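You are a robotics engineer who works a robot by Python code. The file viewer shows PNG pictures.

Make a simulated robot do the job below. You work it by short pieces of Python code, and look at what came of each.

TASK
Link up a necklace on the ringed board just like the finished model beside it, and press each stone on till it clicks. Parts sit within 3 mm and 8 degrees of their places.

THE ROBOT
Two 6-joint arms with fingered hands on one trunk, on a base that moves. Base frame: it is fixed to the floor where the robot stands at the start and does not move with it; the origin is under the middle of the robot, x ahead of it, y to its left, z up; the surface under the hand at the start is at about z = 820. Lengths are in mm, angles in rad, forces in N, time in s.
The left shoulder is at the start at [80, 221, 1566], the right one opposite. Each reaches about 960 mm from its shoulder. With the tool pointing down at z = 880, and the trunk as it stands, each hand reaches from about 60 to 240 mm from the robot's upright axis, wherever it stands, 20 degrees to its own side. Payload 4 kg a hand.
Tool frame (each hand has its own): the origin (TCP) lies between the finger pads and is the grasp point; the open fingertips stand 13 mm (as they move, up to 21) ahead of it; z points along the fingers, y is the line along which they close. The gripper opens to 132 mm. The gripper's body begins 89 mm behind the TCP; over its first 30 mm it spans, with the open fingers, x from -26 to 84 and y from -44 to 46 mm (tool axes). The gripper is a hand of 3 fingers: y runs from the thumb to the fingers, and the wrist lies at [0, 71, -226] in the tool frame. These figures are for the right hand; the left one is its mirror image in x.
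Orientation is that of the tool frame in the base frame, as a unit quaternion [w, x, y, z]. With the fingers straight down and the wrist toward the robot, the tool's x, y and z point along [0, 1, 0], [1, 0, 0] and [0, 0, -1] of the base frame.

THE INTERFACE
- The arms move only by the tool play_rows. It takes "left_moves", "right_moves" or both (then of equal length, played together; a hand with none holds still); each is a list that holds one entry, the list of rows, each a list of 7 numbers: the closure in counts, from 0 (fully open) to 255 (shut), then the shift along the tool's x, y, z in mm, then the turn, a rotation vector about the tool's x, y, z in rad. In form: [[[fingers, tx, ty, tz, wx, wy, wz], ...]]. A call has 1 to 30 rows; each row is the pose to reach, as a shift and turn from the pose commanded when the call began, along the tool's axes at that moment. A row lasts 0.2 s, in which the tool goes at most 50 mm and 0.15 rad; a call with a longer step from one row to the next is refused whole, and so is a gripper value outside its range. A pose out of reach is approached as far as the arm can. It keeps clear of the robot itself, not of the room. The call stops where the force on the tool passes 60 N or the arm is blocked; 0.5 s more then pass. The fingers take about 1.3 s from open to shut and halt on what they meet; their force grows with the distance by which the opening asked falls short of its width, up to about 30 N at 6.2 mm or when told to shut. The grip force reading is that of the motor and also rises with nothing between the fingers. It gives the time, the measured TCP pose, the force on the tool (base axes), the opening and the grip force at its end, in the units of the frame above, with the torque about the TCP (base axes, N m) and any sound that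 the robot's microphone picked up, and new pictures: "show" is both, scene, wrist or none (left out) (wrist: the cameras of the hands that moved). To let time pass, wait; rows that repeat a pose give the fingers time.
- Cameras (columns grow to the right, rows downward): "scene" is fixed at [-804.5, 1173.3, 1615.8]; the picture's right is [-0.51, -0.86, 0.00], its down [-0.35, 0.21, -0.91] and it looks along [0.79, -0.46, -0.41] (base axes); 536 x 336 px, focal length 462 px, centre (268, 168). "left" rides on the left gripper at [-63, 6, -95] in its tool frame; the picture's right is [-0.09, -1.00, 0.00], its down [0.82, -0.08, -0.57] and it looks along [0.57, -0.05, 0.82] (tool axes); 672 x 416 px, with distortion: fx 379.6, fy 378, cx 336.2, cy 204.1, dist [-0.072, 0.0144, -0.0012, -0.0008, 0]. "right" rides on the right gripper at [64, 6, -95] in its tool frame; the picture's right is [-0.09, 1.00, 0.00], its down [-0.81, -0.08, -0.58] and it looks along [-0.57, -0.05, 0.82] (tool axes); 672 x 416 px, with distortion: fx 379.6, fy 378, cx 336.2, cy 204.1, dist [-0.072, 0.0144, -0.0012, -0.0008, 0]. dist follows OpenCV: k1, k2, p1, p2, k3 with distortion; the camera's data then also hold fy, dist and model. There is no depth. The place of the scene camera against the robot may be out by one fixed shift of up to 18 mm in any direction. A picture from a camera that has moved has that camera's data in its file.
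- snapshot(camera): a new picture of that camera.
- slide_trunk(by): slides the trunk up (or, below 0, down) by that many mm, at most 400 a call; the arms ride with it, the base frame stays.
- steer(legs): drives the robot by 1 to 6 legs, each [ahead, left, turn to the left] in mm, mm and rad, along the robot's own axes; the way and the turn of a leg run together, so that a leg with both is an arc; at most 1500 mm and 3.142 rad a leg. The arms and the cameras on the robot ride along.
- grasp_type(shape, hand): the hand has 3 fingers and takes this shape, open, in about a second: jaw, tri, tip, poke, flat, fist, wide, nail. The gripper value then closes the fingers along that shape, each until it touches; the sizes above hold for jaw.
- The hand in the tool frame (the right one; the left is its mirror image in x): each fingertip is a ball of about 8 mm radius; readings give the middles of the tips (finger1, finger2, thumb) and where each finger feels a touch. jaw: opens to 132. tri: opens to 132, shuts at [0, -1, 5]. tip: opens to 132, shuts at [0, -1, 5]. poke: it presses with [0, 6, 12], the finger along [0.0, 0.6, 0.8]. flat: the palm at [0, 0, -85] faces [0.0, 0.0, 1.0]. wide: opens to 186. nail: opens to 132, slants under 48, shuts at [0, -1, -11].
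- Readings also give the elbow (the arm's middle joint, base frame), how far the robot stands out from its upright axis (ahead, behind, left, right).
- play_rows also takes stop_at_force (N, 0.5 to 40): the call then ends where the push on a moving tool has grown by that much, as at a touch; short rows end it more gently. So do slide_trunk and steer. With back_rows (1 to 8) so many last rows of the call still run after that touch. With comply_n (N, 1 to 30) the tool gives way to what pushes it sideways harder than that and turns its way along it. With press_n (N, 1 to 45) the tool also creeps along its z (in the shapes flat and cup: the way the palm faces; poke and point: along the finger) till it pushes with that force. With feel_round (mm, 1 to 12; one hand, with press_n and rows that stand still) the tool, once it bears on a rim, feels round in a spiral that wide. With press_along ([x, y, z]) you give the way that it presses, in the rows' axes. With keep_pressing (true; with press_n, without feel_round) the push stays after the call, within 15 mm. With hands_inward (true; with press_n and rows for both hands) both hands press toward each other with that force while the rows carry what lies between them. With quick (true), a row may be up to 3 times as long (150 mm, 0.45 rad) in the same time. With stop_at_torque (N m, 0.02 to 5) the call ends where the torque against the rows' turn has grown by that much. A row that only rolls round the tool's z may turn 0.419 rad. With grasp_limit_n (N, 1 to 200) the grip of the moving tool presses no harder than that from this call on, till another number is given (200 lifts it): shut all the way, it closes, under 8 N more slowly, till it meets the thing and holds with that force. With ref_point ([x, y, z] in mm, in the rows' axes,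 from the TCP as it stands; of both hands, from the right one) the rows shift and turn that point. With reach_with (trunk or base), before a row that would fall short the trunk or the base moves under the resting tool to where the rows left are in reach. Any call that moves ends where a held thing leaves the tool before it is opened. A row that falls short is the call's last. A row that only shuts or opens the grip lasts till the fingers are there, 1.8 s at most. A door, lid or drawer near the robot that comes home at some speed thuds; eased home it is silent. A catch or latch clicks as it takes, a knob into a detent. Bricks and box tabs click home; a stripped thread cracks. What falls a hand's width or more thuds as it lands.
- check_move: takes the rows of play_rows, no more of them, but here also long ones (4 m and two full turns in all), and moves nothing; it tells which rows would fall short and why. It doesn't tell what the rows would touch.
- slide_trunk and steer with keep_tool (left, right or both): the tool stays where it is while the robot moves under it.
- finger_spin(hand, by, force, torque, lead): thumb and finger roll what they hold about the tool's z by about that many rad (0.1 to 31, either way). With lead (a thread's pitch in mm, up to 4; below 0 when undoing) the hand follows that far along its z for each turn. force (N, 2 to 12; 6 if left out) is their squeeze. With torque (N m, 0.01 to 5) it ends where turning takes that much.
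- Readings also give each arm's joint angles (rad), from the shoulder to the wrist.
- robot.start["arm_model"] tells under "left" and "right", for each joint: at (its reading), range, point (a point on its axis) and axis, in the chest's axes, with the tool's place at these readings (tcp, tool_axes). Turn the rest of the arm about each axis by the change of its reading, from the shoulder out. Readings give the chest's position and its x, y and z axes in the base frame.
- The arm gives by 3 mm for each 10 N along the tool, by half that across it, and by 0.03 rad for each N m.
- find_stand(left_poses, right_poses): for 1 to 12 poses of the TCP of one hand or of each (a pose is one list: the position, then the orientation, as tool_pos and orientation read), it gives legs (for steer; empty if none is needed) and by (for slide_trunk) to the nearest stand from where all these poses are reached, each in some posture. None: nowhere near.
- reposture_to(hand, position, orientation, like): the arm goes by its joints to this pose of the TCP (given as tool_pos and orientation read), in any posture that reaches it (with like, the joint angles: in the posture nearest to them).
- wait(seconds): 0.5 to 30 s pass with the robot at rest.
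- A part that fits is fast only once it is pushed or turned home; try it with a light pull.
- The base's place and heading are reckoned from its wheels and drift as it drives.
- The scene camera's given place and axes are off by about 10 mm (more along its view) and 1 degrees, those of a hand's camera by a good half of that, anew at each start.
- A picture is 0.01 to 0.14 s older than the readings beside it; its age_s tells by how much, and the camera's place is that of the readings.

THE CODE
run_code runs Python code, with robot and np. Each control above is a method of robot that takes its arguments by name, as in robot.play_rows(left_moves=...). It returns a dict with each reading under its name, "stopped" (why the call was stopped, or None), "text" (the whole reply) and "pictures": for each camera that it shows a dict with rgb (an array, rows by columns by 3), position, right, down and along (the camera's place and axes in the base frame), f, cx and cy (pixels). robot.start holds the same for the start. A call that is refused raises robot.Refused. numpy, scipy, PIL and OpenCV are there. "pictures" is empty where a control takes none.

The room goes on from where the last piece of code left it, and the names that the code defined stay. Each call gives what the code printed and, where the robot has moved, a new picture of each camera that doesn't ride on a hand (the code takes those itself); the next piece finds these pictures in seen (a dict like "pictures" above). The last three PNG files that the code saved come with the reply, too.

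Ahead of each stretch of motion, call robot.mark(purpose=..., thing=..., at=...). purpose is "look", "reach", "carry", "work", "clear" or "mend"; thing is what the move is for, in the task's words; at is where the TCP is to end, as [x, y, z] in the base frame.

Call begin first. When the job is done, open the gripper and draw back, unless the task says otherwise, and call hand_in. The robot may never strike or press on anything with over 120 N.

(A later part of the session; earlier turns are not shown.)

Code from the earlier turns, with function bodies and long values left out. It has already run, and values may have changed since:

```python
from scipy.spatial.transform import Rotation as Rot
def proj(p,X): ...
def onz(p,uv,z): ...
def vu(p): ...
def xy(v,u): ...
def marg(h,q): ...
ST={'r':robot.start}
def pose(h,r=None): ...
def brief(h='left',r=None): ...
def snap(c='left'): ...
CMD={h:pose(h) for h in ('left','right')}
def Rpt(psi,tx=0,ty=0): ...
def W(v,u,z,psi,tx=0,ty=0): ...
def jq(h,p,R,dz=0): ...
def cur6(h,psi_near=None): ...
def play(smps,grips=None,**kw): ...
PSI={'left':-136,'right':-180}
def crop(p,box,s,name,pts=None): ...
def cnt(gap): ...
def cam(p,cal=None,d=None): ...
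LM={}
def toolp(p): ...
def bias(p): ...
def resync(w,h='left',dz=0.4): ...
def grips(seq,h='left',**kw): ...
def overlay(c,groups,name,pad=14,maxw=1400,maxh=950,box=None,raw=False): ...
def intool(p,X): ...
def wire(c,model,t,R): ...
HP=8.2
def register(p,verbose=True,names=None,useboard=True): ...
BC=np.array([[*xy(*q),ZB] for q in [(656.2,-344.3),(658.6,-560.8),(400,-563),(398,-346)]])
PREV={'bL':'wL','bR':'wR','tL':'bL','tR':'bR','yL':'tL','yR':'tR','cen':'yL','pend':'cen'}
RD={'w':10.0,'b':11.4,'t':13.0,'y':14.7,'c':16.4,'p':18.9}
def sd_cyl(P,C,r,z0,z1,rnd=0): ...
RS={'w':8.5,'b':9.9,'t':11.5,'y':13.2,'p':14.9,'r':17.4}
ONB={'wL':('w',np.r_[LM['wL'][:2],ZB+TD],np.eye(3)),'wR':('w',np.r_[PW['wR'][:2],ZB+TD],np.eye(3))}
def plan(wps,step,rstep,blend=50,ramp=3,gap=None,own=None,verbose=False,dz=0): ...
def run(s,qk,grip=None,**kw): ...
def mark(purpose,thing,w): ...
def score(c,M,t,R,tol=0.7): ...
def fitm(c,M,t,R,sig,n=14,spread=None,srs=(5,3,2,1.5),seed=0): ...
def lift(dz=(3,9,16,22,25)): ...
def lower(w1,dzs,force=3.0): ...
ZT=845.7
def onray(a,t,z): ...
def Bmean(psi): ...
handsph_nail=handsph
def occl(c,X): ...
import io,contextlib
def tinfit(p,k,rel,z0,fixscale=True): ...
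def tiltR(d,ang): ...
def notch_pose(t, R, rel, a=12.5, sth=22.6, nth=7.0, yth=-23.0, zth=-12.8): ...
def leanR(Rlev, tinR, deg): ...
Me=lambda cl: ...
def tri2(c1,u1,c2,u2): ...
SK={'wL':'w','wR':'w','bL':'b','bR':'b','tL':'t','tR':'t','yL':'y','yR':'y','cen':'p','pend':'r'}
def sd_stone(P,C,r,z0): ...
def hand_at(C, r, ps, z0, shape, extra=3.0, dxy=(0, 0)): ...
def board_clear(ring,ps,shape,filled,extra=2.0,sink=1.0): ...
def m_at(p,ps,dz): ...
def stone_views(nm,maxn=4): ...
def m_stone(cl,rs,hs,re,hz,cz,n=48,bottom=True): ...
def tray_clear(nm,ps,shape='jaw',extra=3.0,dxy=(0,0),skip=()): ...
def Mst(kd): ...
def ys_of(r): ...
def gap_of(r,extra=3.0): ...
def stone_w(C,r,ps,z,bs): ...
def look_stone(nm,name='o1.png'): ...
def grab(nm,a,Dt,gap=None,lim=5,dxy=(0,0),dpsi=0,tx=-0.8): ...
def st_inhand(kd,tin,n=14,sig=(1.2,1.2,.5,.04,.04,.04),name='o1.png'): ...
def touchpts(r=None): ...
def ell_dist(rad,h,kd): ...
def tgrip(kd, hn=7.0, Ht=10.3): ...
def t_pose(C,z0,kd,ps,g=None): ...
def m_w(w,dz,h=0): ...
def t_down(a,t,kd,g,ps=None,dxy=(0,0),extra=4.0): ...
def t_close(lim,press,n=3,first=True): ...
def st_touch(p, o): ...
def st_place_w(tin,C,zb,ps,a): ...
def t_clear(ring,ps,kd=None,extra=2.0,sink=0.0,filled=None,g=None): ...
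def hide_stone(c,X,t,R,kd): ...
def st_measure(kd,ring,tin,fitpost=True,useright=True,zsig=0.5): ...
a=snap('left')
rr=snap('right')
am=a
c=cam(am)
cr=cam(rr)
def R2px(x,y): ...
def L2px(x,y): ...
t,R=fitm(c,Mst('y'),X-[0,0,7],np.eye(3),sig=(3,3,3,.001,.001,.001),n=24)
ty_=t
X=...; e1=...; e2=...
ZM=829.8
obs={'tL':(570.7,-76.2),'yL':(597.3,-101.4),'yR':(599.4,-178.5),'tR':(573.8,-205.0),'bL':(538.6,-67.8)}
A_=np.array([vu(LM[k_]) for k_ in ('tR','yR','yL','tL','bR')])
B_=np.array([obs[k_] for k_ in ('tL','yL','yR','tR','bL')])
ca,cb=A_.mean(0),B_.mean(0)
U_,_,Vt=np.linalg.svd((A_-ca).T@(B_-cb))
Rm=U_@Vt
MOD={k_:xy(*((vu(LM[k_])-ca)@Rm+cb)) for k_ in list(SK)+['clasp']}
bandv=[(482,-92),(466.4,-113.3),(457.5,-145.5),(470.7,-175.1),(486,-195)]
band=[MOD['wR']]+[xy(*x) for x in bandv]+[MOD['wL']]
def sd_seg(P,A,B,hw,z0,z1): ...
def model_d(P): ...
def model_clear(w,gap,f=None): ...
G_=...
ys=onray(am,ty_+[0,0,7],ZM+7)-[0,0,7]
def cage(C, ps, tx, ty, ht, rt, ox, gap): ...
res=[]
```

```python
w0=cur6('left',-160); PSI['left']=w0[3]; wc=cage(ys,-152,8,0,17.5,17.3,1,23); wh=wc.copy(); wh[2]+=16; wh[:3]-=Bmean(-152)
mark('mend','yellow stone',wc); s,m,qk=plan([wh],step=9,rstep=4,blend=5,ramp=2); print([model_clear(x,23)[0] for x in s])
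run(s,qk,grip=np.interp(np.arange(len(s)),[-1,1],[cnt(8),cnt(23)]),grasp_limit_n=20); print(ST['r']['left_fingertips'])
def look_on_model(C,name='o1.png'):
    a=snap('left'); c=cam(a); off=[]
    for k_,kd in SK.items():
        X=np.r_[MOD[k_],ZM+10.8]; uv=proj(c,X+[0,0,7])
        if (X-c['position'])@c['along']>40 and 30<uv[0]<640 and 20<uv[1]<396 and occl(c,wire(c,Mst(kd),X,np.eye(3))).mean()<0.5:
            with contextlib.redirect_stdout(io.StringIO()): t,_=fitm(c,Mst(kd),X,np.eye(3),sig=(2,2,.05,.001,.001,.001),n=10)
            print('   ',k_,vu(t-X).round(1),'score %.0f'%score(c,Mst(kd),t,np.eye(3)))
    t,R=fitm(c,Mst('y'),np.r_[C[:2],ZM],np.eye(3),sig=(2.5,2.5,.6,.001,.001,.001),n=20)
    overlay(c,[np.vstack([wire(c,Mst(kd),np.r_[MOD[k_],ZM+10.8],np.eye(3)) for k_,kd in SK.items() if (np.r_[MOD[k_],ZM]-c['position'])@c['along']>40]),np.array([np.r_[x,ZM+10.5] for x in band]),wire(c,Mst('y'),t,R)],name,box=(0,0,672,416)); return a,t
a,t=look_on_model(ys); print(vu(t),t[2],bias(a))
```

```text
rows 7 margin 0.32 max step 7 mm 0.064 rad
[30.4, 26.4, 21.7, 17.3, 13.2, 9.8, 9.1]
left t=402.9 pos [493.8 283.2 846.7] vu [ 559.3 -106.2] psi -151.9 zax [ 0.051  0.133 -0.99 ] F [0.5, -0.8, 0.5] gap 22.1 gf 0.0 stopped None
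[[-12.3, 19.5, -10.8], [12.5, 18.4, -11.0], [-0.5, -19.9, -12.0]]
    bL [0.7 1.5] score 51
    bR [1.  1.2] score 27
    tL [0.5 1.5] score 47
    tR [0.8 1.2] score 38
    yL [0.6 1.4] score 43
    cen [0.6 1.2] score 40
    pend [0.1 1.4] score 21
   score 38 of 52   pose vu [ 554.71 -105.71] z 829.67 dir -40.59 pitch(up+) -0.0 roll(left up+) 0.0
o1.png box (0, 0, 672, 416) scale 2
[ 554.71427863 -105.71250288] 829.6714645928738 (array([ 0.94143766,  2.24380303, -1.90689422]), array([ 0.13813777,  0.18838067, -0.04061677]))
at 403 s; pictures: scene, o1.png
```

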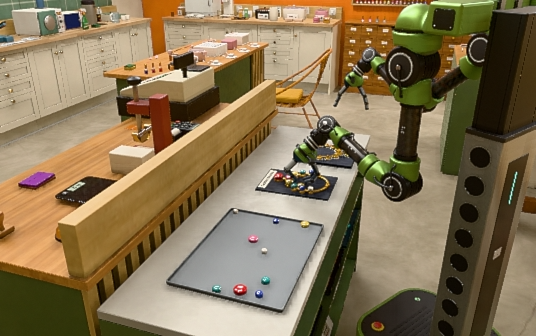

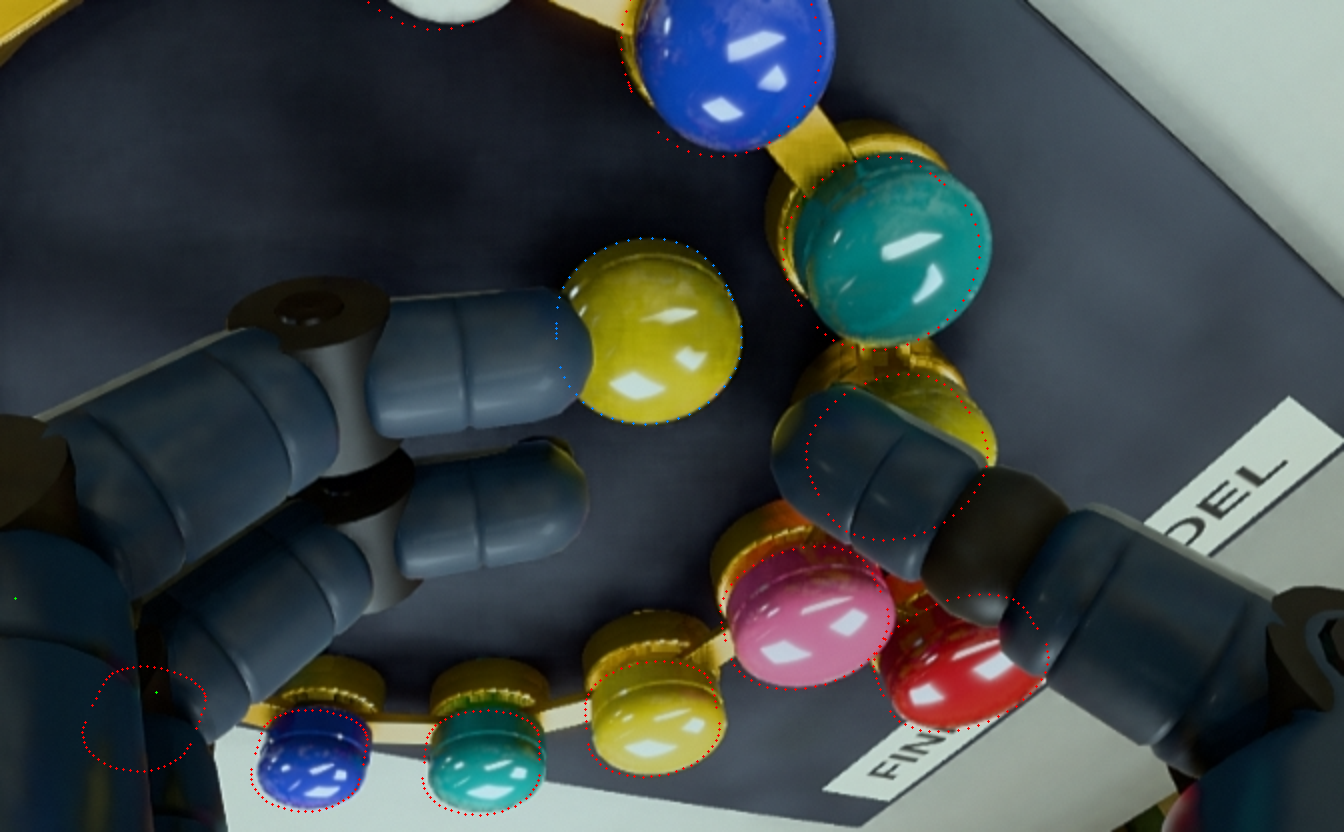

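```python
off=np.r_[xy(0.7,1.35),0]; tp,tR=toolp(a); true=tp-off; ys=t-off; ys[2]=ZM; print(vu(true),true[2],vu(ys),vu(CMD['left'][0]),intool(a,t))
wc=cage(ys,-152,8,0,17.3,17.0,1,22.3); print(vu(wc),wc[2])
w0=cur6('left',PSI['left']); b_=true-w0[:3]; b_[2]=-1.2
dst=xy(530,-132)-ys[:2]
path_=[wc+[0,0,11,0,0,0],wc+[0,0,6,0,0,0],wc+[0,0,2,0,0,0],wc]+[wc+np.r_[xy(-3.5,-1.9),0,0,0,0]]+[wc+np.r_[dst*f+xy(-2.0,1.2)*(1-f)+xy(-1.2,-0.8)*f,0,-18*max(0,f-0.25)/0.75,0,0] for f in (0.25,0.39,0.53,0.67,0.8,0.92,1)]
for w in path_:
    print(vu(w).round(1),w[2:4].round(1),model_clear(w,19.3),model_clear(w,23),'finger h %.1f'%((w[:3]+Rpt(*w[3:])@[0,18.8,-11])[2]-ZM))
```

```text
[ 557.34928178 -107.88306591] 846.7471565959768 [ 554.01427863 -107.06250288] [ 555.87450176 -107.62452765] [-2.28443208  4.96001274 16.53948218]
[ 553.96083122 -108.22349142] 831.8027614032127
[ 554.  -108.2] [ 842.8 -152. ] (6.2, 'mtR') (5.6, 'mtR') finger h 21.3
[ 554.  -108.2] [ 837.8 -152. ] (4.1, 'mtR') (3.3, 'mtR') finger h 16.3
[ 554.  -108.2] [ 833.8 -152. ] (2.5, 'mtR') (1.8, 'mtR') finger h 12.3
[ 554.  -108.2] [ 831.8 -152. ] (1.7, 'mtR') (1.1, 'myR') finger h 10.3
[ 550.5 -110.1] [ 831.8 -152. ] (3.2, 'mtR') (2.6, 'mtR') finger h 10.3
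[ 546.2 -113.8] [ 831.8 -152. ] (6.6, 'mtR') (5.9, 'mtR') finger h 10.3
[ 542.9 -117.5] [ 831.8 -155.4] (8.5, 'myR') (7.6, 'myR') finger h 10.3
[ 539.7 -121.3] [ 831.8 -158.7] (9.8, 'band') (8.4, 'band') finger h 10.3
[ 536.4 -125.1] [ 831.8 -162.1] (7.7, 'band') (6.5, 'band') finger h 10.3
[ 533.4 -128.6] [ 831.8 -165.2] (6.3, 'band') (5.3, 'band') finger h 10.3
[ 530.6 -131.8] [ 831.8 -168.1] (5.3, 'band') (4.5, 'band') finger h 10.3
[ 528.7 -134. ] [ 831.8 -170. ] (4.8, 'band') (3.8, 'band') finger h 10.3
at 403 s; pictures: none, as the robot has not moved
```

```python
s=np.array(path_); s[:,:3]-=b_; mark('mend','yellow stone',path_[-1]); zb=pose('left')[0][2]-w0[2]
run(s,False,stop_at_force=2.5)
a,t=look_on_model(xy(530,-132)); print(vu(t),t[2],intool(a,t),bias(a))
```

```text
left t=406.6 pos [487.2 243.5 830.6] vu [ 528.4 -132.1] psi -169.6 zax [ 0.089  0.113 -0.99 ] F [-0.3, -0.3, -0.1] gap 22.4 gf 0.1 stopped None
    tL [-0.6  1.6] score 50
    tR [-0.1  0.8] score 25
    yL [-0.5  1.2] score 25
    yR [-0.2  0.9] score 29
   score 6 of 52   pose vu [ 526.18 -130.58] z 829.63 dir -40.59 pitch(up+) 0.0 roll(left up+) -0.0
o1.png box (0, 0, 672, 416) scale 2
[ 526.17537184 -130.57797083] 829.6286869767125 [-2.30480843  1.84948341  0.95100588] (array([-0.00541808,  1.52562876, -2.17427235]), array([ 0.46711375,  0.28671464, -0.19529338]))
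at 407 s; pictures: scene, o1.png
```

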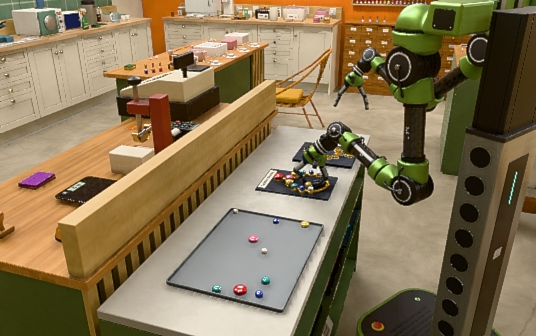

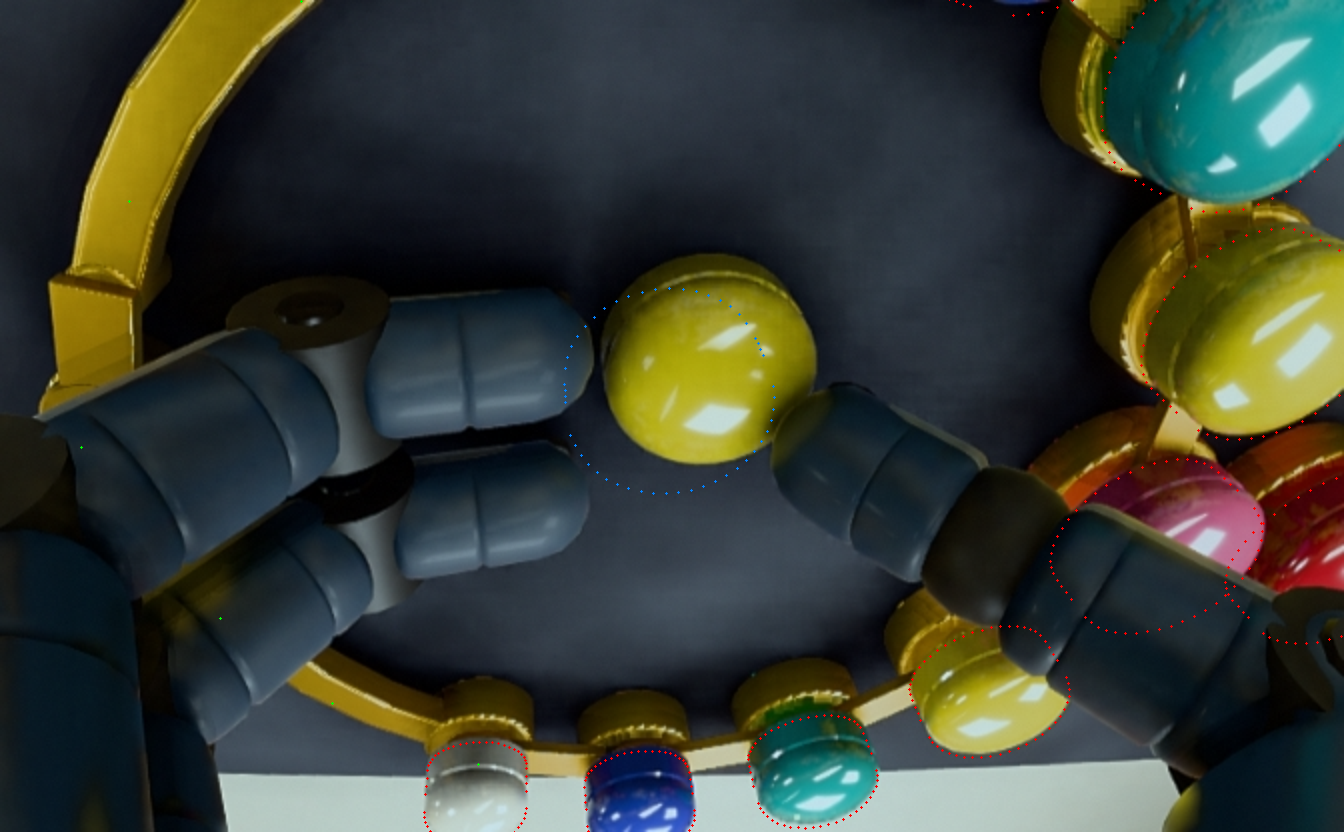

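```python
c=cam(a); X=onz(c,np.array(L2px(709,358)),ZM+7.5)[0]; t,R=fitm(c,Mst('y'),X-[0,0,7.5],np.eye(3),sig=(2,2,.6,.001,.001,.001),n=20); off=np.r_[xy(-0.35,1.1),0]; ys=t-off; print(vu(ys),t[2],intool(a,t))
for ps in (-160,-170,-176,-182):
    print(ps,[ (tx,model_clear(np.r_[np.r_[ys[:2],ZM]-Rpt(ps,tx)@[0,1.0,-2.4],ps,tx,0],25),model_clear(np.r_[np.r_[ys[:2]+xy(-2,-3),ZM]-Rpt(ps,tx)@[0,1.0,-2.4],ps,tx,0],25)) for tx in (0,-3)])
# the band's middle line from the pictures
for p_,o_,pts in ((a,off,[(250,35),(165,115),(125,190),(110,255),(330,668),(400,715)]),(am,np.zeros(3),[(300,5),(230,80),(200,135),(205,290),(225,350)])):
    print([vu(onz(cam(p_),np.array(L2px(*ul)),ZM+10.5)[0]-o_).round(1).tolist() for ul in pts])
```

```text
score 42 of 53   pose vu [ 529.96 -124.89] z 829.46 dir -40.59 pitch(up+) -0.0 roll(left up+) 0.0
[ 530.30852016 -125.98743407] 829.4569430285055 [-7.21158051 -2.82892111  1.82280559]
-160 [(0, (2.8, 'myR'), (4.3, 'myR')), (-3, (-0.6, 'myR'), (0.8, 'myR'))]
-170 [(0, (4.4, 'myR'), (6.4, 'myR')), (-3, (1.2, 'myR'), (3.2, 'myR'))]
-176 [(0, (6.8, 'myR'), (7.0, 'band')), (-3, (3.9, 'myR'), (5.6, 'mcen'))]
-182 [(0, (7.5, 'mcen'), (6.5, 'band')), (-3, (3.8, 'mcen'), (3.8, 'mcen'))]
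[[478.1, -96.7], [470.7, -105.3], [466.5, -113.3], [464.3, -120.6], [485.9, -186.4], [497.0, -198.5]]
[[477.8, -94.6], [467.2, -112.6], [462.5, -125.6], [465.9, -160.1], [471.5, -173.8]]
at 407 s; pictures: none, as the robot has not moved
```

```python
tp,tR=toolp(a); w0=cur6('left',PSI['left']); ps=-176; R_t=Rpt(ps,-1.5)
pT=t-R_t@[0,1.0,-2.4]; w1=np.r_[w0[:2]+(pT-tp)[:2],w0[2]+(pT-tp)[2],ps,-1.5,0]; print(vu(w1-w0),(w1-w0)[2:])
f=np.array([0.35,0.8,1,1,1,1,1,1,1,1]); s=w0+(w1-w0)*f[:,None]; s[:,4]=np.interp(np.arange(10),[0,3],[w0[4]-1,-1.5]); s[:,2]=w1[2]+np.array([4.2,4.0,3.0,1.8,0.6,-0.5,-1.6,-2.7,-3.8,-4.9]); s[0,2]=w0[2]+0.5
mark('mend','yellow stone',np.r_[pT,0]); zb=pose('left')[0][2]-w0[2]
play({'left':s},{'left':np.full(10,cnt(27))},stop_at_force=3.0); PSI['left']=ps; resync(w1,dz=0.8); brief()
t_close(3,3); tin=(np.array([0,1.0,-2.4]),R_t.T); a2,tin=st_inhand('y',tin,sig=(1.2,1.2,.8,.01,.01,.01)); st_touch(a2,tin)
t_close(4.5,10,n=4,first=False); a2,tin=st_inhand('y',tin,sig=(1.2,1.2,.8,.01,.01,.01),name='o2.png'); st_touch(a2,tin)
```

```text
[2.63282312 7.71826071] [-3.79690055e+00 -6.00000000e+00 -9.50000000e+00  4.93162283e-16]
left t=408.9 pos [485.3 252.1 827.2] vu [ 532.6 -124.3] psi -175.9 zax [-0.018 -0.012 -1.   ] F [0.0, 0.6, 1.0] gap 27.1 gf 0.1 stopped stopped in row 9 (left hand): the force on the tool changed by as much as was asked; the commanded pose now lies on the row's line, as far along as the tool got
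left t=410.1 pos [485.  251.7 827. ] vu [ 532.1 -124.4] psi -175.9 zax [-0.017 -0.01  -1.   ] F [1.1, 0.4, 2.3] gap 20.2 gf 3.1 stopped None
   >> left_touch: [[-8.0, 12.2, -9.0], [8.9, 13.4, -9.4], [1.0, -14.8, -5.4]]
[[-11.7, 17.2, -11.0], [12.8, 17.8, -11.1], [0.6, -19.9, -11.8]] [0.36, 0.17, 2.81]
   score 36 of 53   pose vu [ 531.72 -125.41] z 829.35 dir -40.48 pitch(up+) 0.0 roll(left up+) 0.4
   in tool [ 0.25 -0.01 -2.5 ] axis in tool (deg) [0.  1.5] px [336.7 218.3]
o1.png box (248, 124, 424, 297) scale 3
   touch (r,h) [(14.6, 6.8), (15.8, 7.3), (14.9, 2.5)] pads [(20.8, 8.9), (21.6, 9.1), (20.1, 8.8)]
left t=411.1 pos [485.8 250.1 826.1] vu [ 531.6 -126.1] psi -175.8 zax [-0.014 -0.007 -1.   ] F [0.0, 1.0, 9.0] gap 20.3 gf 4.7 stopped None
   >> left_touch: [[-6.9, 11.9, -9.8], [8.9, 12.9, -10.6], [0.6, -15.1, -6.6]]
[[-11.7, 17.2, -11.0], [12.8, 17.8, -11.1], [-0.6, -19.1, -13.6]] [0.2, 1.09, 6.05]
   score 35 of 53   pose vu [ 530.88 -126.17] z 829.42 dir -40.41 pitch(up+) 0.3 roll(left up+) 0.6
   in tool [ 0.39  0.31 -3.26] axis in tool (deg) [-0.1  1.5] px [335.3 220.5]
o2.png box (246, 126, 423, 299) scale 3
   touch (r,h) [(13.5, 6.9), (15.0, 7.7), (15.5, 2.9)] pads [(20.6, 8.2), (21.3, 8.3), (19.7, 9.8)]
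at 411 s; pictures: scene, o1.png, o2.png
```

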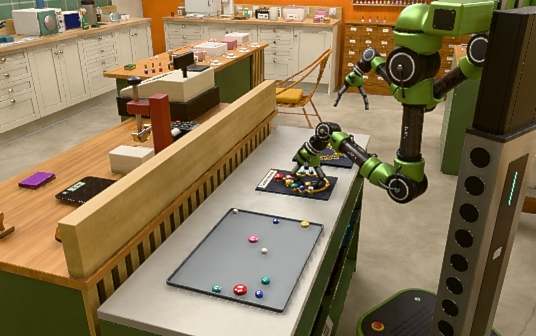

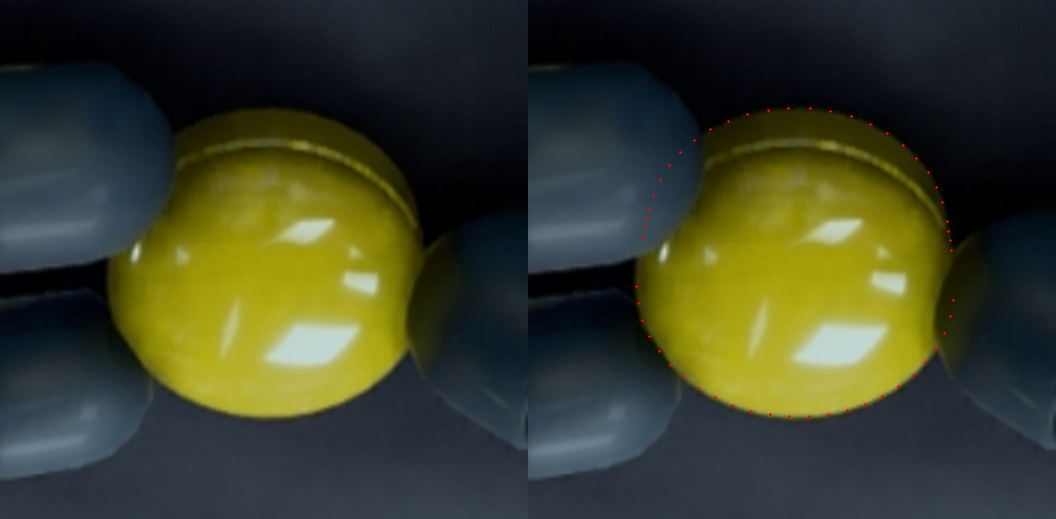

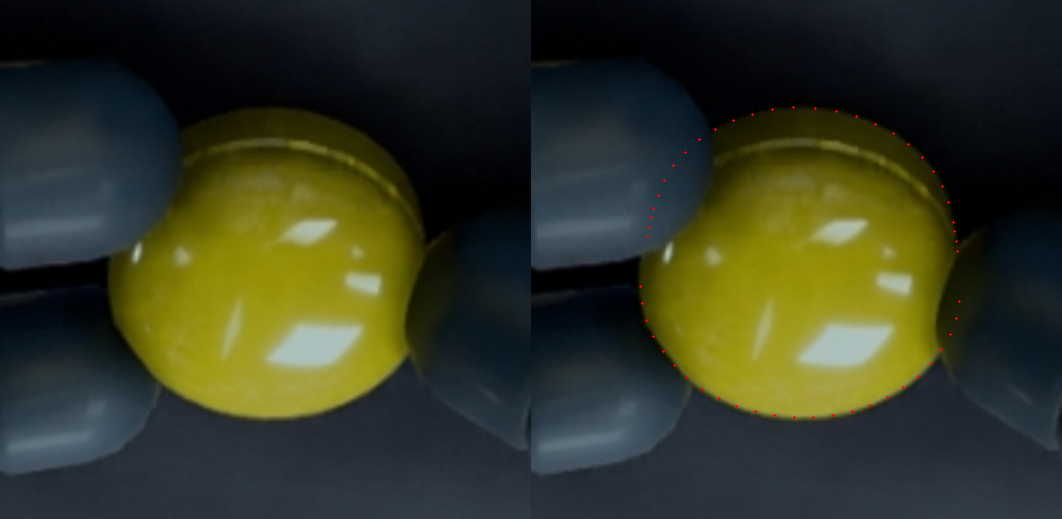

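```python
band=[MOD['wR'],xy(496,-80),xy(478,-95.6),xy(467,-112.8),xy(462.5,-125.6),xy(460,-144),xy(465.9,-160.1),xy(471.5,-173.8),xy(485.9,-186.4),xy(497,-198.5),MOD['wL']]
w0=cur6('left',PSI['left']); tp,tR=toolp(a2); b_=tp-w0[:3]; print(vu(b_),b_[2]); zc=tp[2]+0.9
A=w0.copy(); A[2]=zc+15.5; A[:2]+=xy(-4,-4); A[4]=0; B=W(472.3,-173.3,zc+15.5,-150,0); B[:2]-=0.6*b_[:2]; C=B.copy(); C[2]=zc+12.5
s,m,qk=plan([A,B,C],step=14,rstep=5,blend=6,ramp=2); print([(round(x[2],1),model_clear(x+np.r_[b_[:2],-0.9,0,0,0],21)[0]) for x in s])
mark('mend','yellow stone',C); run(s,qk); print(ST['r']['left_fingertips'])
a3,tin=st_inhand('y',tin,sig=(1.2,1.2,.8,.05,.05,.05),name=None); st_touch(a3,tin); c=cam(a3); tp,tR=toolp(a3)
overlay(c,[wire(c,Mst('y'),tp+tR@tin[0],tR@tin[1]),np.array([np.r_[band[i]+(band[i+1]-band[i])*f,ZM+10] for i in range(len(band)-1) for f in np.linspace(0,1,6)])],'o1.png',box=(0,0,672,416))
```

```text
[1.21369768 0.23803214] 2.551366454929507
   rows 9 margin 0.26 max step 13 mm 0.083 rad
[(np.float64(825.8), 4.9), (np.float64(836.3), 14.5), (np.float64(842.6), 15.8), (np.float64(842.6), 7.8), (np.float64(842.6), 4.3), (np.float64(842.6), 2.0), (np.float64(842.6), 4.0), (np.float64(841.7), 7.8), (np.float64(839.6), 6.7)]
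left t=413.2 pos [470.8 175.9 836.5] vu [ 472.  -172.7] psi -149.6 zax [ 0.001  0.004 -1.   ] F [0.4, -0.2, -0.3] gap 20.1 gf 5.0 stopped None
   >> left_touch: [[-7.1, 11.2, -7.3], [9.1, 14.0, -8.9], [1.9, -13.3, -9.0]]
[[-11.7, 17.2, -11.0], [12.8, 17.8, -11.1], [1.0, -18.5, -12.1]]
   score 26 of 53   pose vu [ 472.26 -172.36] z 838.86 dir -14.17 pitch(up+) -0.1 roll(left up+) 1.9
   in tool [-0.05  0.18 -2.46] axis in tool (deg) [1.3 1. ] px [336.2 217.8]
   touch (r,h) [(13.1, 4.9), (16.4, 6.9), (13.7, 6.3)] pads [(20.6, 8.6), (21.6, 9.3), (18.9, 9.3)]
o1.png box (0, 0, 672, 416) scale 2
at 413 s; pictures: scene, o1.png
```

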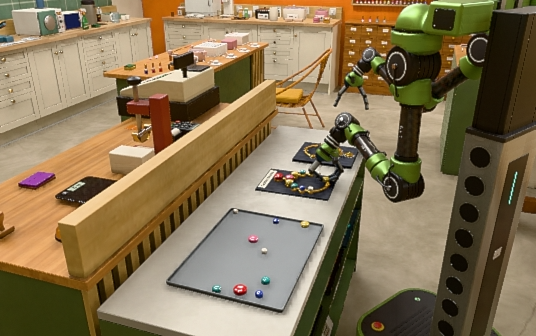

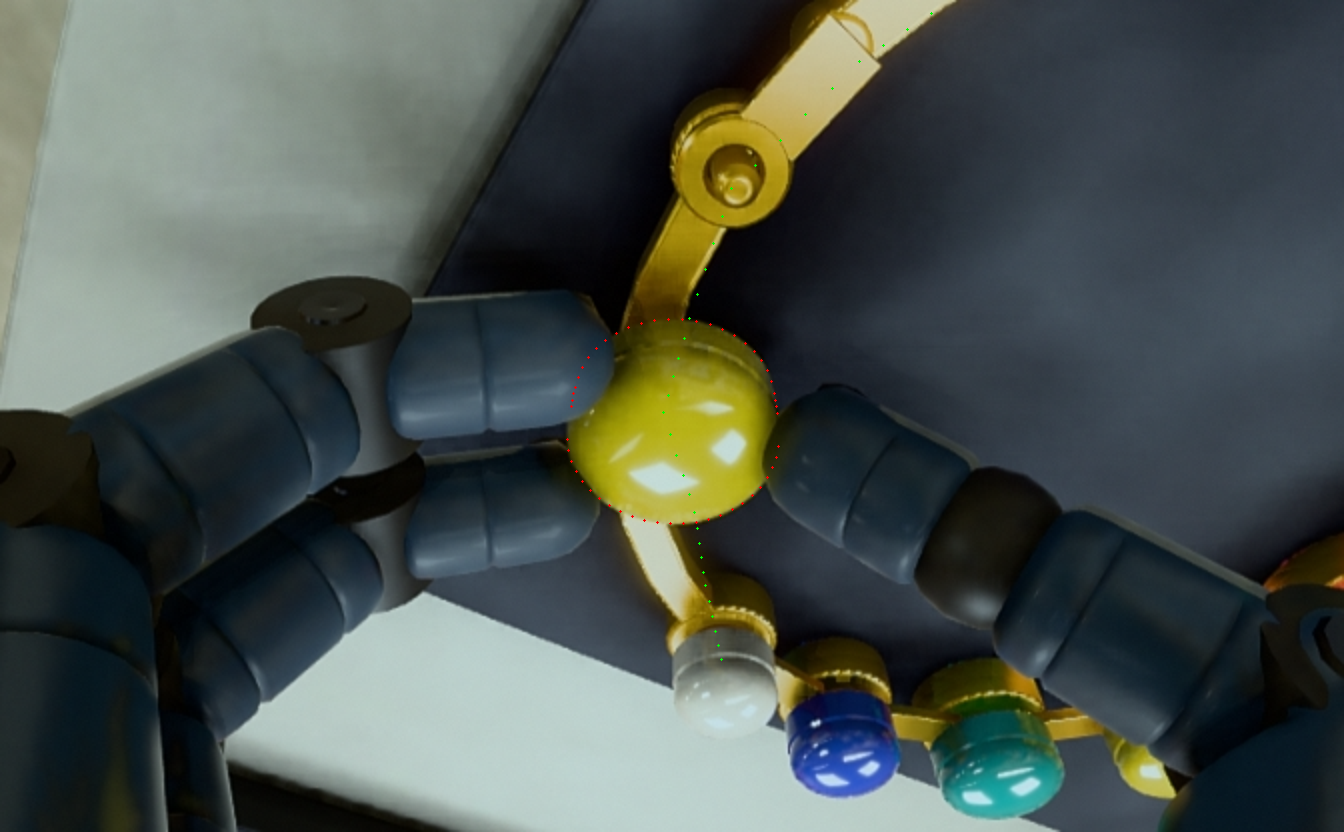

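```python
p,o=st_inhand('y',tin,name='o2.png')
st_touch(p,o)
crop(p,(0,0,672,416),2,'o1.png')
print(ST['r']['text'])
```

```text
   score 26 of 53   pose vu [ 472.31 -172.38] z 838.77 dir -14.17 pitch(up+) -0.3 roll(left up+) 1.9
   in tool [-0.    0.15 -2.37] axis in tool (deg) [1.4 1. ] px [336.3 217.7]
o2.png box (248, 124, 424, 296) scale 3
   touch (r,h) [(13.1, 4.9), (16.4, 7.0), (13.7, 6.5)] pads [(20.7, 8.6), (21.5, 9.3), (18.8, 9.4)]
clock: 413.2
left_tool_pos: [470.8, 175.9, 836.5]
left_orientation: [-0.002, 0.986, -0.165, 0.0]
left_force: [0.4, -0.2, -0.3]
left_moment: [0.01, -0.01, 0.0]
left_finger_gap: 20.1
left_grasp_force: 5.0
left_shape: nail
left_fingertips: [[-11.7, 17.2, -11.0], [12.8, 17.8, -11.1], [1.0, -18.5, -12.1]]
left_touch: [[-7.1, 11.2, -7.3], [9.1, 14.0, -8.9], [1.9, -13.3, -9.0]]
left_joint angles: [-0.239, -0.164, 0.0, 2.147, -0.691, -1.74, -2.011]
left_elbow: [118.8, 139.1, 960.0]
right_tool_pos: [819.4, -221.0, 989.7]
right_orientation: [-0.053, 0.901, -0.413, -0.119]
right_force: [0.1, 0.3, -0.4]
right_moment: [-0.01, 0.01, -0.01]
right_finger_gap: 132.0
right_grasp_force: 0.0
right_shape: jaw
right_fingertips: [[11.6, 74.0, 5.8], [-12.0, 74.1, 4.9], [0.2, -75.0, 3.8]]
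right_joint angles: [0.162, 0.726, 0.0, 1.335, 0.616, -1.616, 2.674]
right_elbow: [478.6, -305.2, 1082.3]
left joints allow a turn about the tool's z of: [0.873, -0.349]
trunk travel left (down, up): [-590.0, 250.0]
robot x, y, heading: [96.7, -88.9, 0.142]
stands out: [775.0, 290.0, 307.0, 375.0]
chest position: [96.5, -91.0, 1336.1]
chest axes: [[0.9903, 0.1389, -0.0025], [-0.1389, 0.9903, 0.0003], [0.0026, 0.0, 1.0]]
at 413 s; pictures: o2.png, o1.png
```

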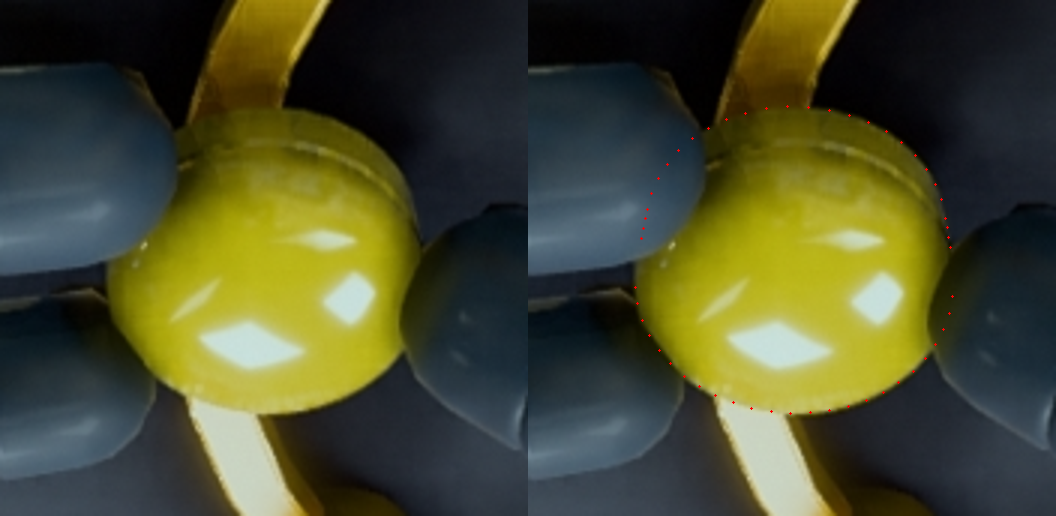

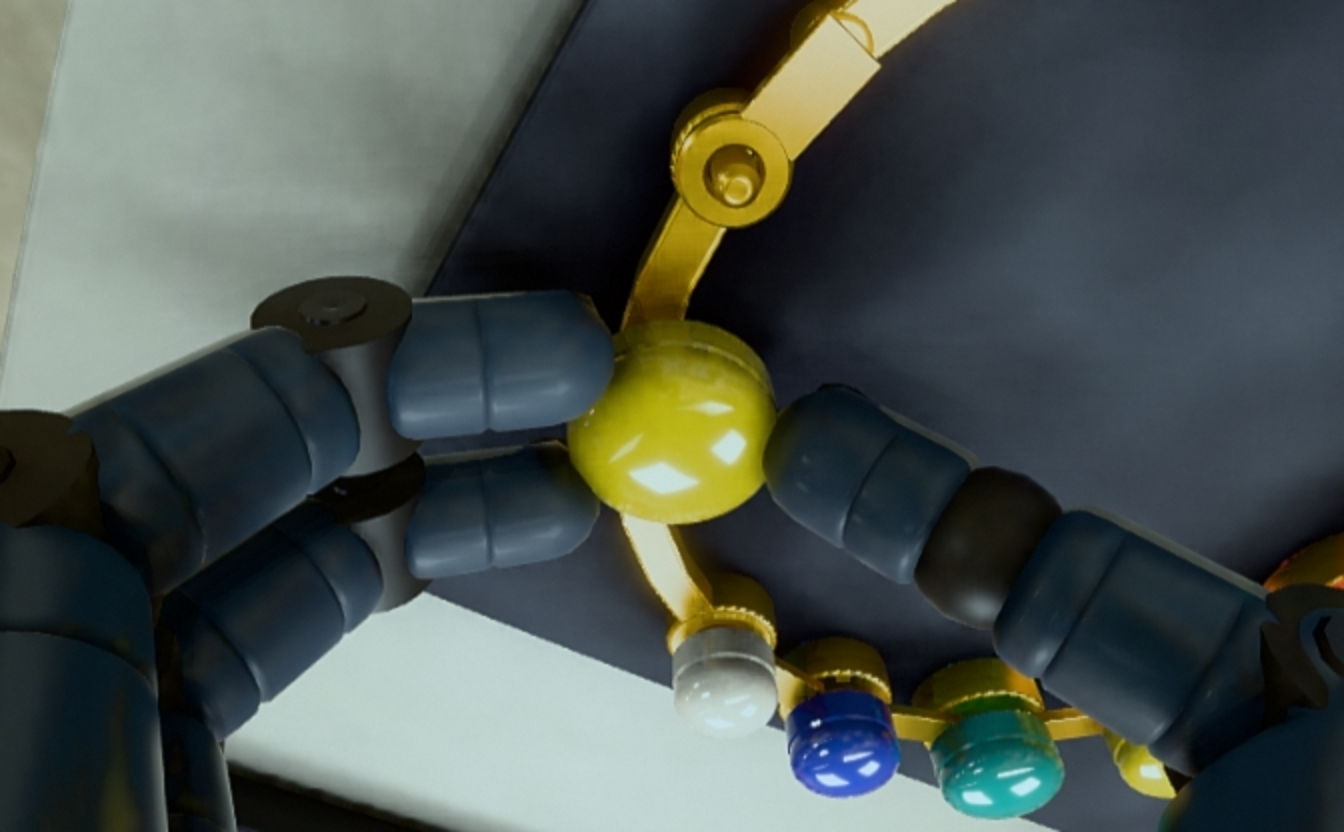

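```python
w0=cur6('left',PSI['left']); R0=Rpt(*w0[3:]); w1=w0.copy(); w1[:3]+=R0@[0,3.5,0]
mark('mend','yellow stone',w1-[0,0,7,0,0,0])
s=np.array([w0*0.4+w1*0.6]+[w1]*7); s[:,2]+=[0.7,0.3,-0.6,-1.6,-2.6,-3.5,-4.3,-5.0]
zb=pose('left')[0][2]-CMD['left'][0][2]
r=play({'left':s},{'left':255},stop_at_force=7.0,grasp_limit_n=4.0); PSI['left']=w1[3]; resync(w1,dz=-zb); brief()
p,o=st_inhand('y',(tin[0]+[0,0,-1.5],tin[1]),sig=(1.2,1.2,1.5,.05,.05,.04),name='o2.png'); st_touch(p,o)
```

```text
left t=415.0 pos [470.7 172.3 835.4] vu [ 469.6 -175.4] psi -149.6 zax [-0.002  0.002 -1.   ] F [0.2, -1.4, 3.7] gap 20.2 gf 3.7 stopped None
   >> left_touch: [[-6.9, 12.4, -7.5], [7.3, 12.4, -10.0], [0.3, -13.1, -10.3]]
   score 30 of 53   pose vu [ 469.19 -175.77] z 838.64 dir -14.21 pitch(up+) -0.2 roll(left up+) 1.3
   in tool [ 0.04  0.25 -3.52] axis in tool (deg) [0.9 0.7] px [336.  220.4]
o2.png box (247, 126, 424, 299) scale 3
   touch (r,h) [(14.0, 4.0), (14.0, 6.7), (13.4, 6.6)] pads [(20.6, 7.5), (21.5, 8.0), (18.9, 8.4)]
at 415 s; pictures: scene, o2.png
```

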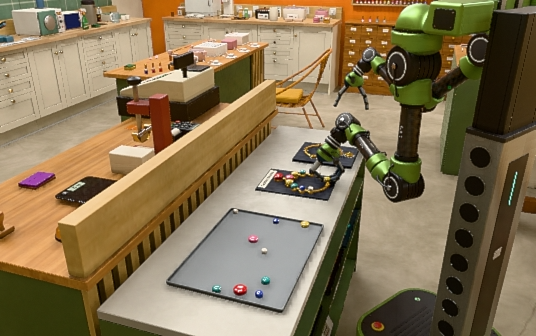

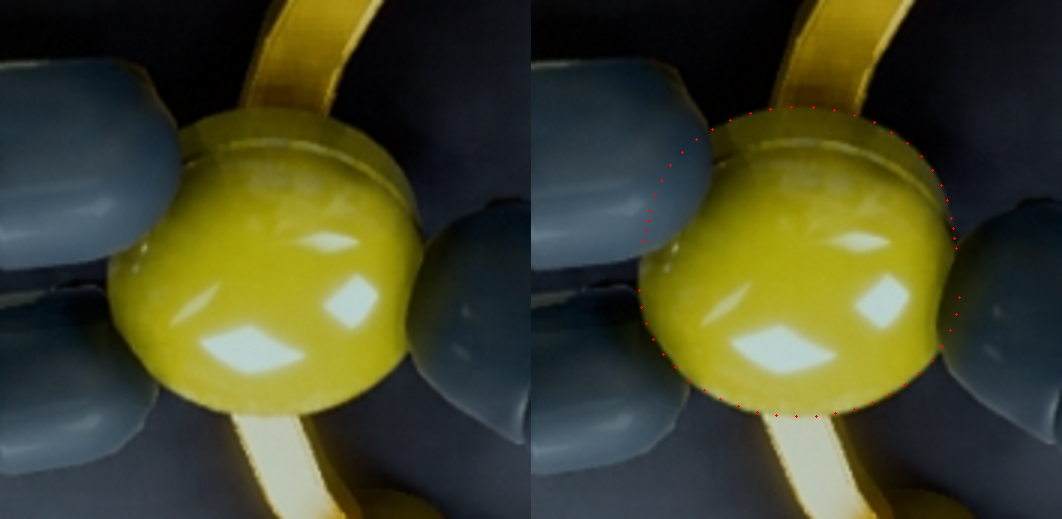

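```python
tin=o; w1=cur6('left',PSI['left'])
r=lower(w1,np.array([0.7,1.4,2.0,2.5,2.5]),force=6.0)
p,o=st_inhand('y',(tin[0]+[0,0,-1.5],tin[1]),sig=(1.2,1.2,1.5,.05,.05,.04),name='o2.png'); st_touch(p,o)
```

```text
left t=416.2 pos [471.8 173.6 833.2] vu [ 471.2 -175.1] psi -149.6 zax [ 0.     0.002 -1.   ] F [-1.0, -0.4, 8.0] gap 20.9 gf 3.5 stopped None
   >> left_touch: [[-7.3, 12.6, -8.0], [7.8, 13.6, -10.5], [1.4, -11.8, -10.6]]
   score 30 of 53   pose vu [ 470.12 -175.82] z 838.09 dir -14.18 pitch(up+) -0.5 roll(left up+) 1.0
   in tool [ 0.05  0.61 -4.84] axis in tool (deg) [1.  0.2] px [334.9 223.7]
o2.png box (245, 128, 423, 302) scale 3
   touch (r,h) [(14.1, 3.1), (15.1, 5.8), (12.5, 5.7)] pads [(20.4, 6.0), (21.3, 6.5), (19.9, 8.1)]
at 416 s; pictures: scene, o2.png
```

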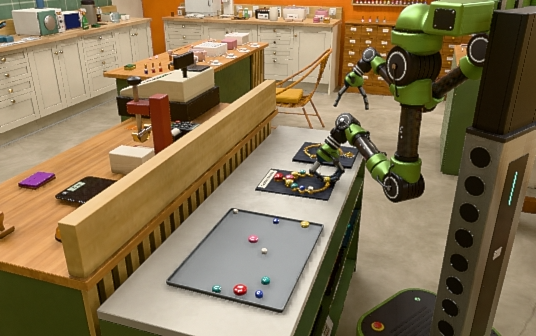

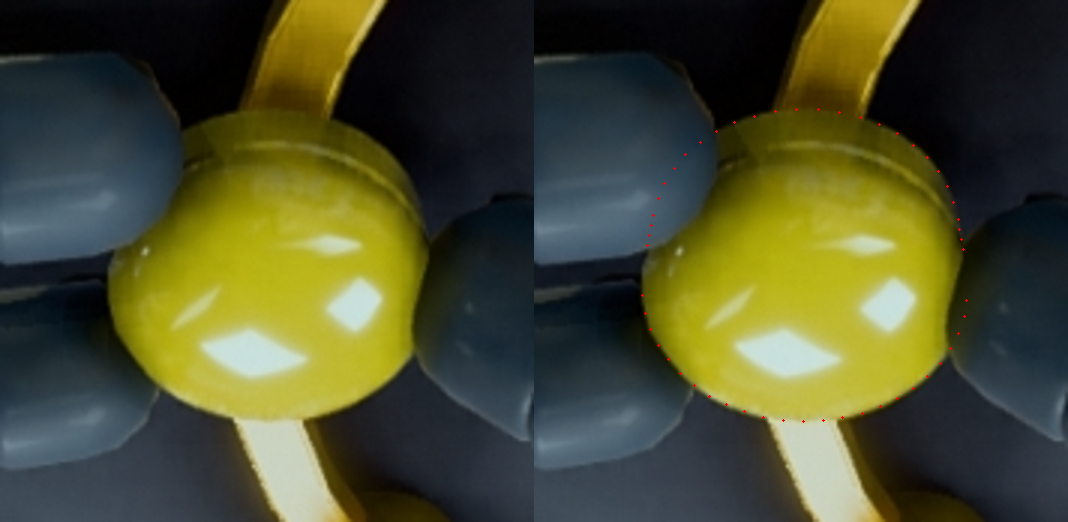

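```python
tin=o; print(ST['r']['left_fingertips'])
r=grips([255,255,255],grasp_limit_n=7.0); brief(); print(r['left_fingertips'])
p,o=st_inhand('y',tin,name='o2.png'); st_touch(p,o)
for ps in (-200,-190,-180,-170,-160,-150,-140):
    p_,d_,o_=board_clear('yL',ps,'nail',[],extra=2.5,sink=2.5); print(ps,round(d_,1),o_,round(m_at(p_,ps,0),2),round(m_at(p_+[0,0,35],ps,0),2))
print(RD, {k_:(v_[0],vu(v_[1]).round(1),v_[1][2].round(1)) for k_,v_ in ONB.items()})
```

```text
[[-11.7, 17.2, -11.0], [12.8, 17.8, -11.1], [0.4, -19.3, -13.0]]
left t=416.9 pos [471.1 173.7 832.6] vu [ 470.8 -174.6] psi -149.6 zax [-0.002  0.002 -1.   ] F [-0.6, 1.7, 6.5] gap 20.3 gf 7.0 stopped None
   >> left_touch: [[-7.3, 12.5, -11.5], [8.4, 13.1, -12.0], [0.8, -11.3, -10.9]]
[[-11.7, 17.2, -11.0], [12.8, 17.8, -11.1], [0.4, -19.3, -13.0]]
   score 27 of 53   pose vu [ 469.76 -175.56] z 838.13 dir -14.13 pitch(up+) -0.4 roll(left up+) -1.1
   in tool [ 0.56  1.21 -5.18] axis in tool (deg) [-0.6 -1.2] px [333.1 225.4]
o2.png box (243, 130, 422, 305) scale 3
   touch (r,h) [(13.8, 6.2), (14.4, 6.5), (12.4, 6.0)] pads [(20.2, 5.6), (20.7, 5.4), (20.3, 8.2)]
-200 9.4 cen 0.53 0.49
-190 8.8 cen 0.55 0.46
-180 6.4 cen 0.46 0.38
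-170 3.7 cen 0.37 0.29
-160 0.9 cen 0.27 0.2
-150 -1.3 cen 0.17 0.1
-140 -1.8 cen 0.08 0.01
{'w': 10.0, 'b': 11.4, 't': 13.0, 'y': 14.7, 'c': 16.4, 'p': 18.9} {'wL': ('w', array([ 575.8, -382.7]), np.float64(845.7)), 'wR': ('w', array([ 576.9, -523.9]), np.float64(845.7)), 'bR': ('b', array([ 547.2, -528.7]), np.float64(845.7)), 'tR': ('t', array([ 514.2, -519.3]), np.float64(845.7)), 'bL': ('b', array([ 545.3, -378.9]), np.float64(845.7)), 'tL': ('t', array([ 513.1, -389.7]), np.float64(845.7)), 'yR': ('y', array([ 487.8, -493.1]), np.float64(845.7)), 'yL': ('y', array([ 487.7, -415.8]), np.float64(845.7)), 'cen': ('c', array([ 478. , -455.3]), np.float64(845.7)), 'pend': ('p', array([ 434.2, -454.5]), np.float64(845.7))}
at 417 s; pictures: scene, o2.png
```

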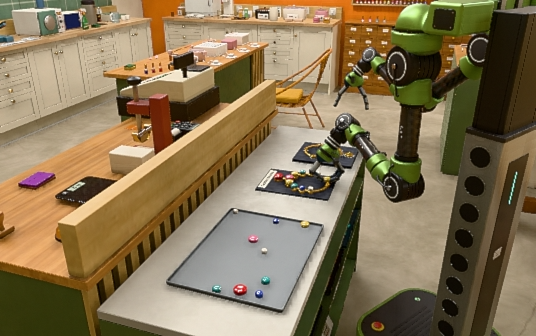

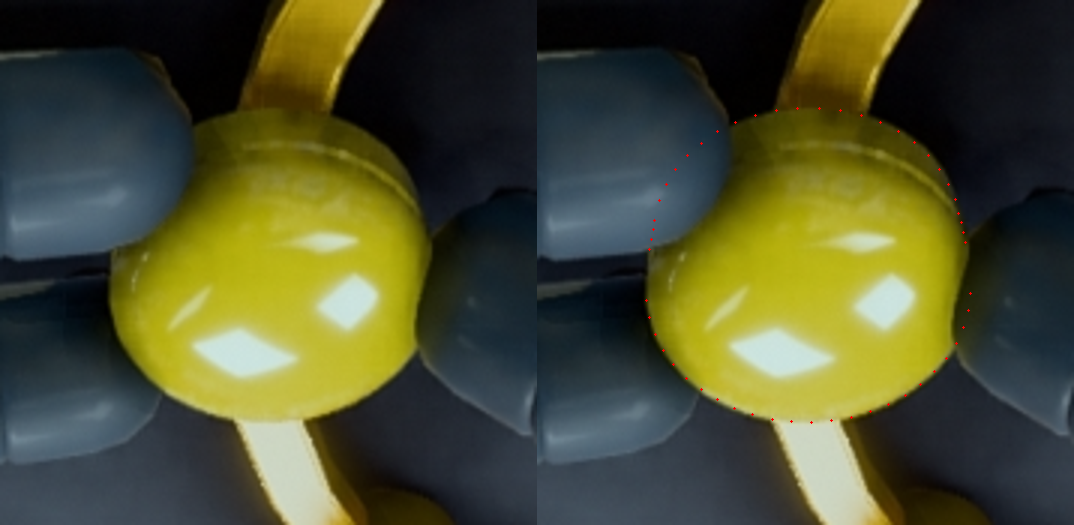

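```python
tin=o
wh=st_place_w(tin,ONB['yL'][1],ZT+HP+26,-190,0); mark('carry','yellow stone',wh)
lift((2,5,9,13,15))
p,o=st_inhand('y',tin,name='o2.png'); st_touch(p,o); print(ST['r']['left_fingertips'], bias(p))
```

```text
left t=418.3 pos [471.5 172.3 844.2] vu [ 470.2 -175.9] psi -149.6 zax [-0.002  0.002 -1.   ] F [-0.1, -0.5, 0.3] gap 17.9 gf 7.2 stopped None
   >> left_touch: [[-7.1, 11.7, -9.6], [8.7, 11.5, -11.1], [0.6, -10.3, -9.8]]
   score 16 of 53   pose vu [ 466.97 -174.9 ] z 848.73 dir -14.16 pitch(up+) -0.5 roll(left up+) -1.3
   in tool [-1.91  2.01 -4.8 ] axis in tool (deg) [-0.7 -1.3] px [330.7 216.5]
o2.png box (240, 120, 420, 297) scale 3
   touch (r,h) [(11.1, 4.6), (14.4, 6.0), (12.5, 5.3)] pads [(16.3, 6.4), (19.3, 5.5), (19.3, 8.9)]
[[-12.0, 14.7, -11.4], [11.6, 15.6, -10.8], [0.2, -17.4, -13.3]] (array([ 1.06841098,  0.47670184, -3.12083958]), array([ 0.38852439,  0.06331933, -0.13111133]))
at 418 s; pictures: scene, o2.png
```

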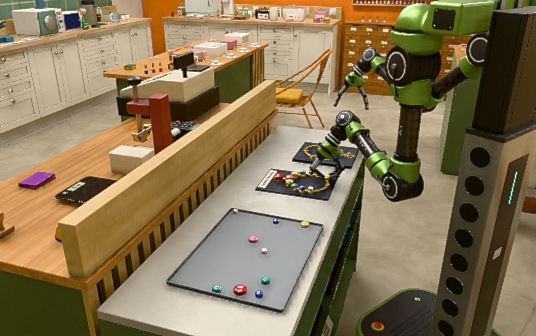

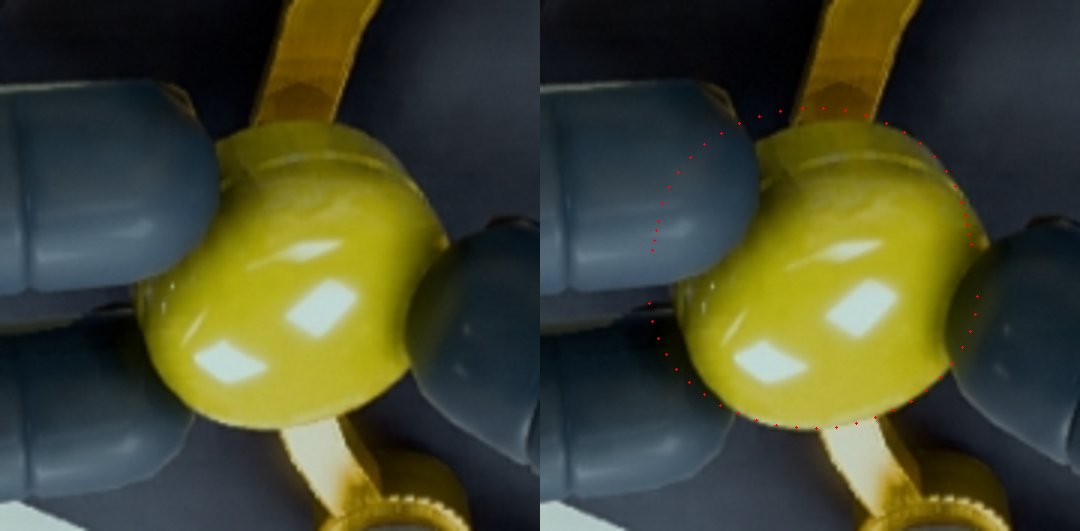

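```python
c=cam(p); tp,tR=toolp(p); res=[]
for ax_,ay_ in [(-30,0),(-20,0),(20,0),(30,0),(0,20),(0,-20),(20,15),(20,-15),(-20,15),(-20,-15)]:
    Rr=Rot.from_rotvec(np.radians([ax_,ay_,0])).as_matrix(); R0_=Rr@tin[1]; c0=tin[0]+tin[1]@[0,0,6]; t0_=c0-R0_@[0,0,6]
    with contextlib.redirect_stdout(io.StringIO()): t,R=fitm(c,Mst('y'),tp+tR@t0_,tR@R0_,sig=(2,2,2,.2,.2,.04),n=25)
    sc=score(c,Mst('y'),t,R); o=(intool(p,t),tR.T@R); res.append((sc,t,R,o)); print(ax_,ay_,round(sc,1),o[0].round(1),np.degrees(np.arcsin(o[1][:2,2])).round(1))
sc,t,R,o=max(res,key=lambda x:x[0]); overlay(c,[wire(c,Mst('y'),t,R)],'o2.png',pad=35,raw=True,maxh=800,maxw=1500); st_touch(p,o)
```

```text
-30 0 14.2 [ 2.5  1.8 -4.9] [  0.8 -44.9]
-20 0 29.6 [-0.4  1.8 -3.5] [  1.8 -19.4]
20 0 12.3 [ 0.7 -1.7 -5.1] [8.3 5.4]
30 0 15.0 [-0.3 -2.1 -6.3] [-12.   35.5]
0 20 30.3 [-0.1  1.6 -3.1] [  1.2 -17.1]
0 -20 28.3 [-0.4  1.6 -3.4] [  2.4 -17.4]
20 15 18.5 [ 1.4 -0.9 -3.6] [-26.1  28.3]
20 -15 26.3 [-0.4  1.6 -3.4] [  2.2 -16. ]
-20 15 30.7 [-0.3  1.7 -3.3] [  1.6 -19. ]
-20 -15 28.0 [-0.5  1.8 -3.5] [  2.2 -19.3]
o2.png box (246, 124, 425, 297) scale 4
   touch (r,h) [(13.4, 2.5), (14.7, 4.5), (9.3, 10.1)] pads [(19.0, 3.1), (19.5, 2.9), (14.8, 15.7)]
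at 418 s; pictures: o2.png
```

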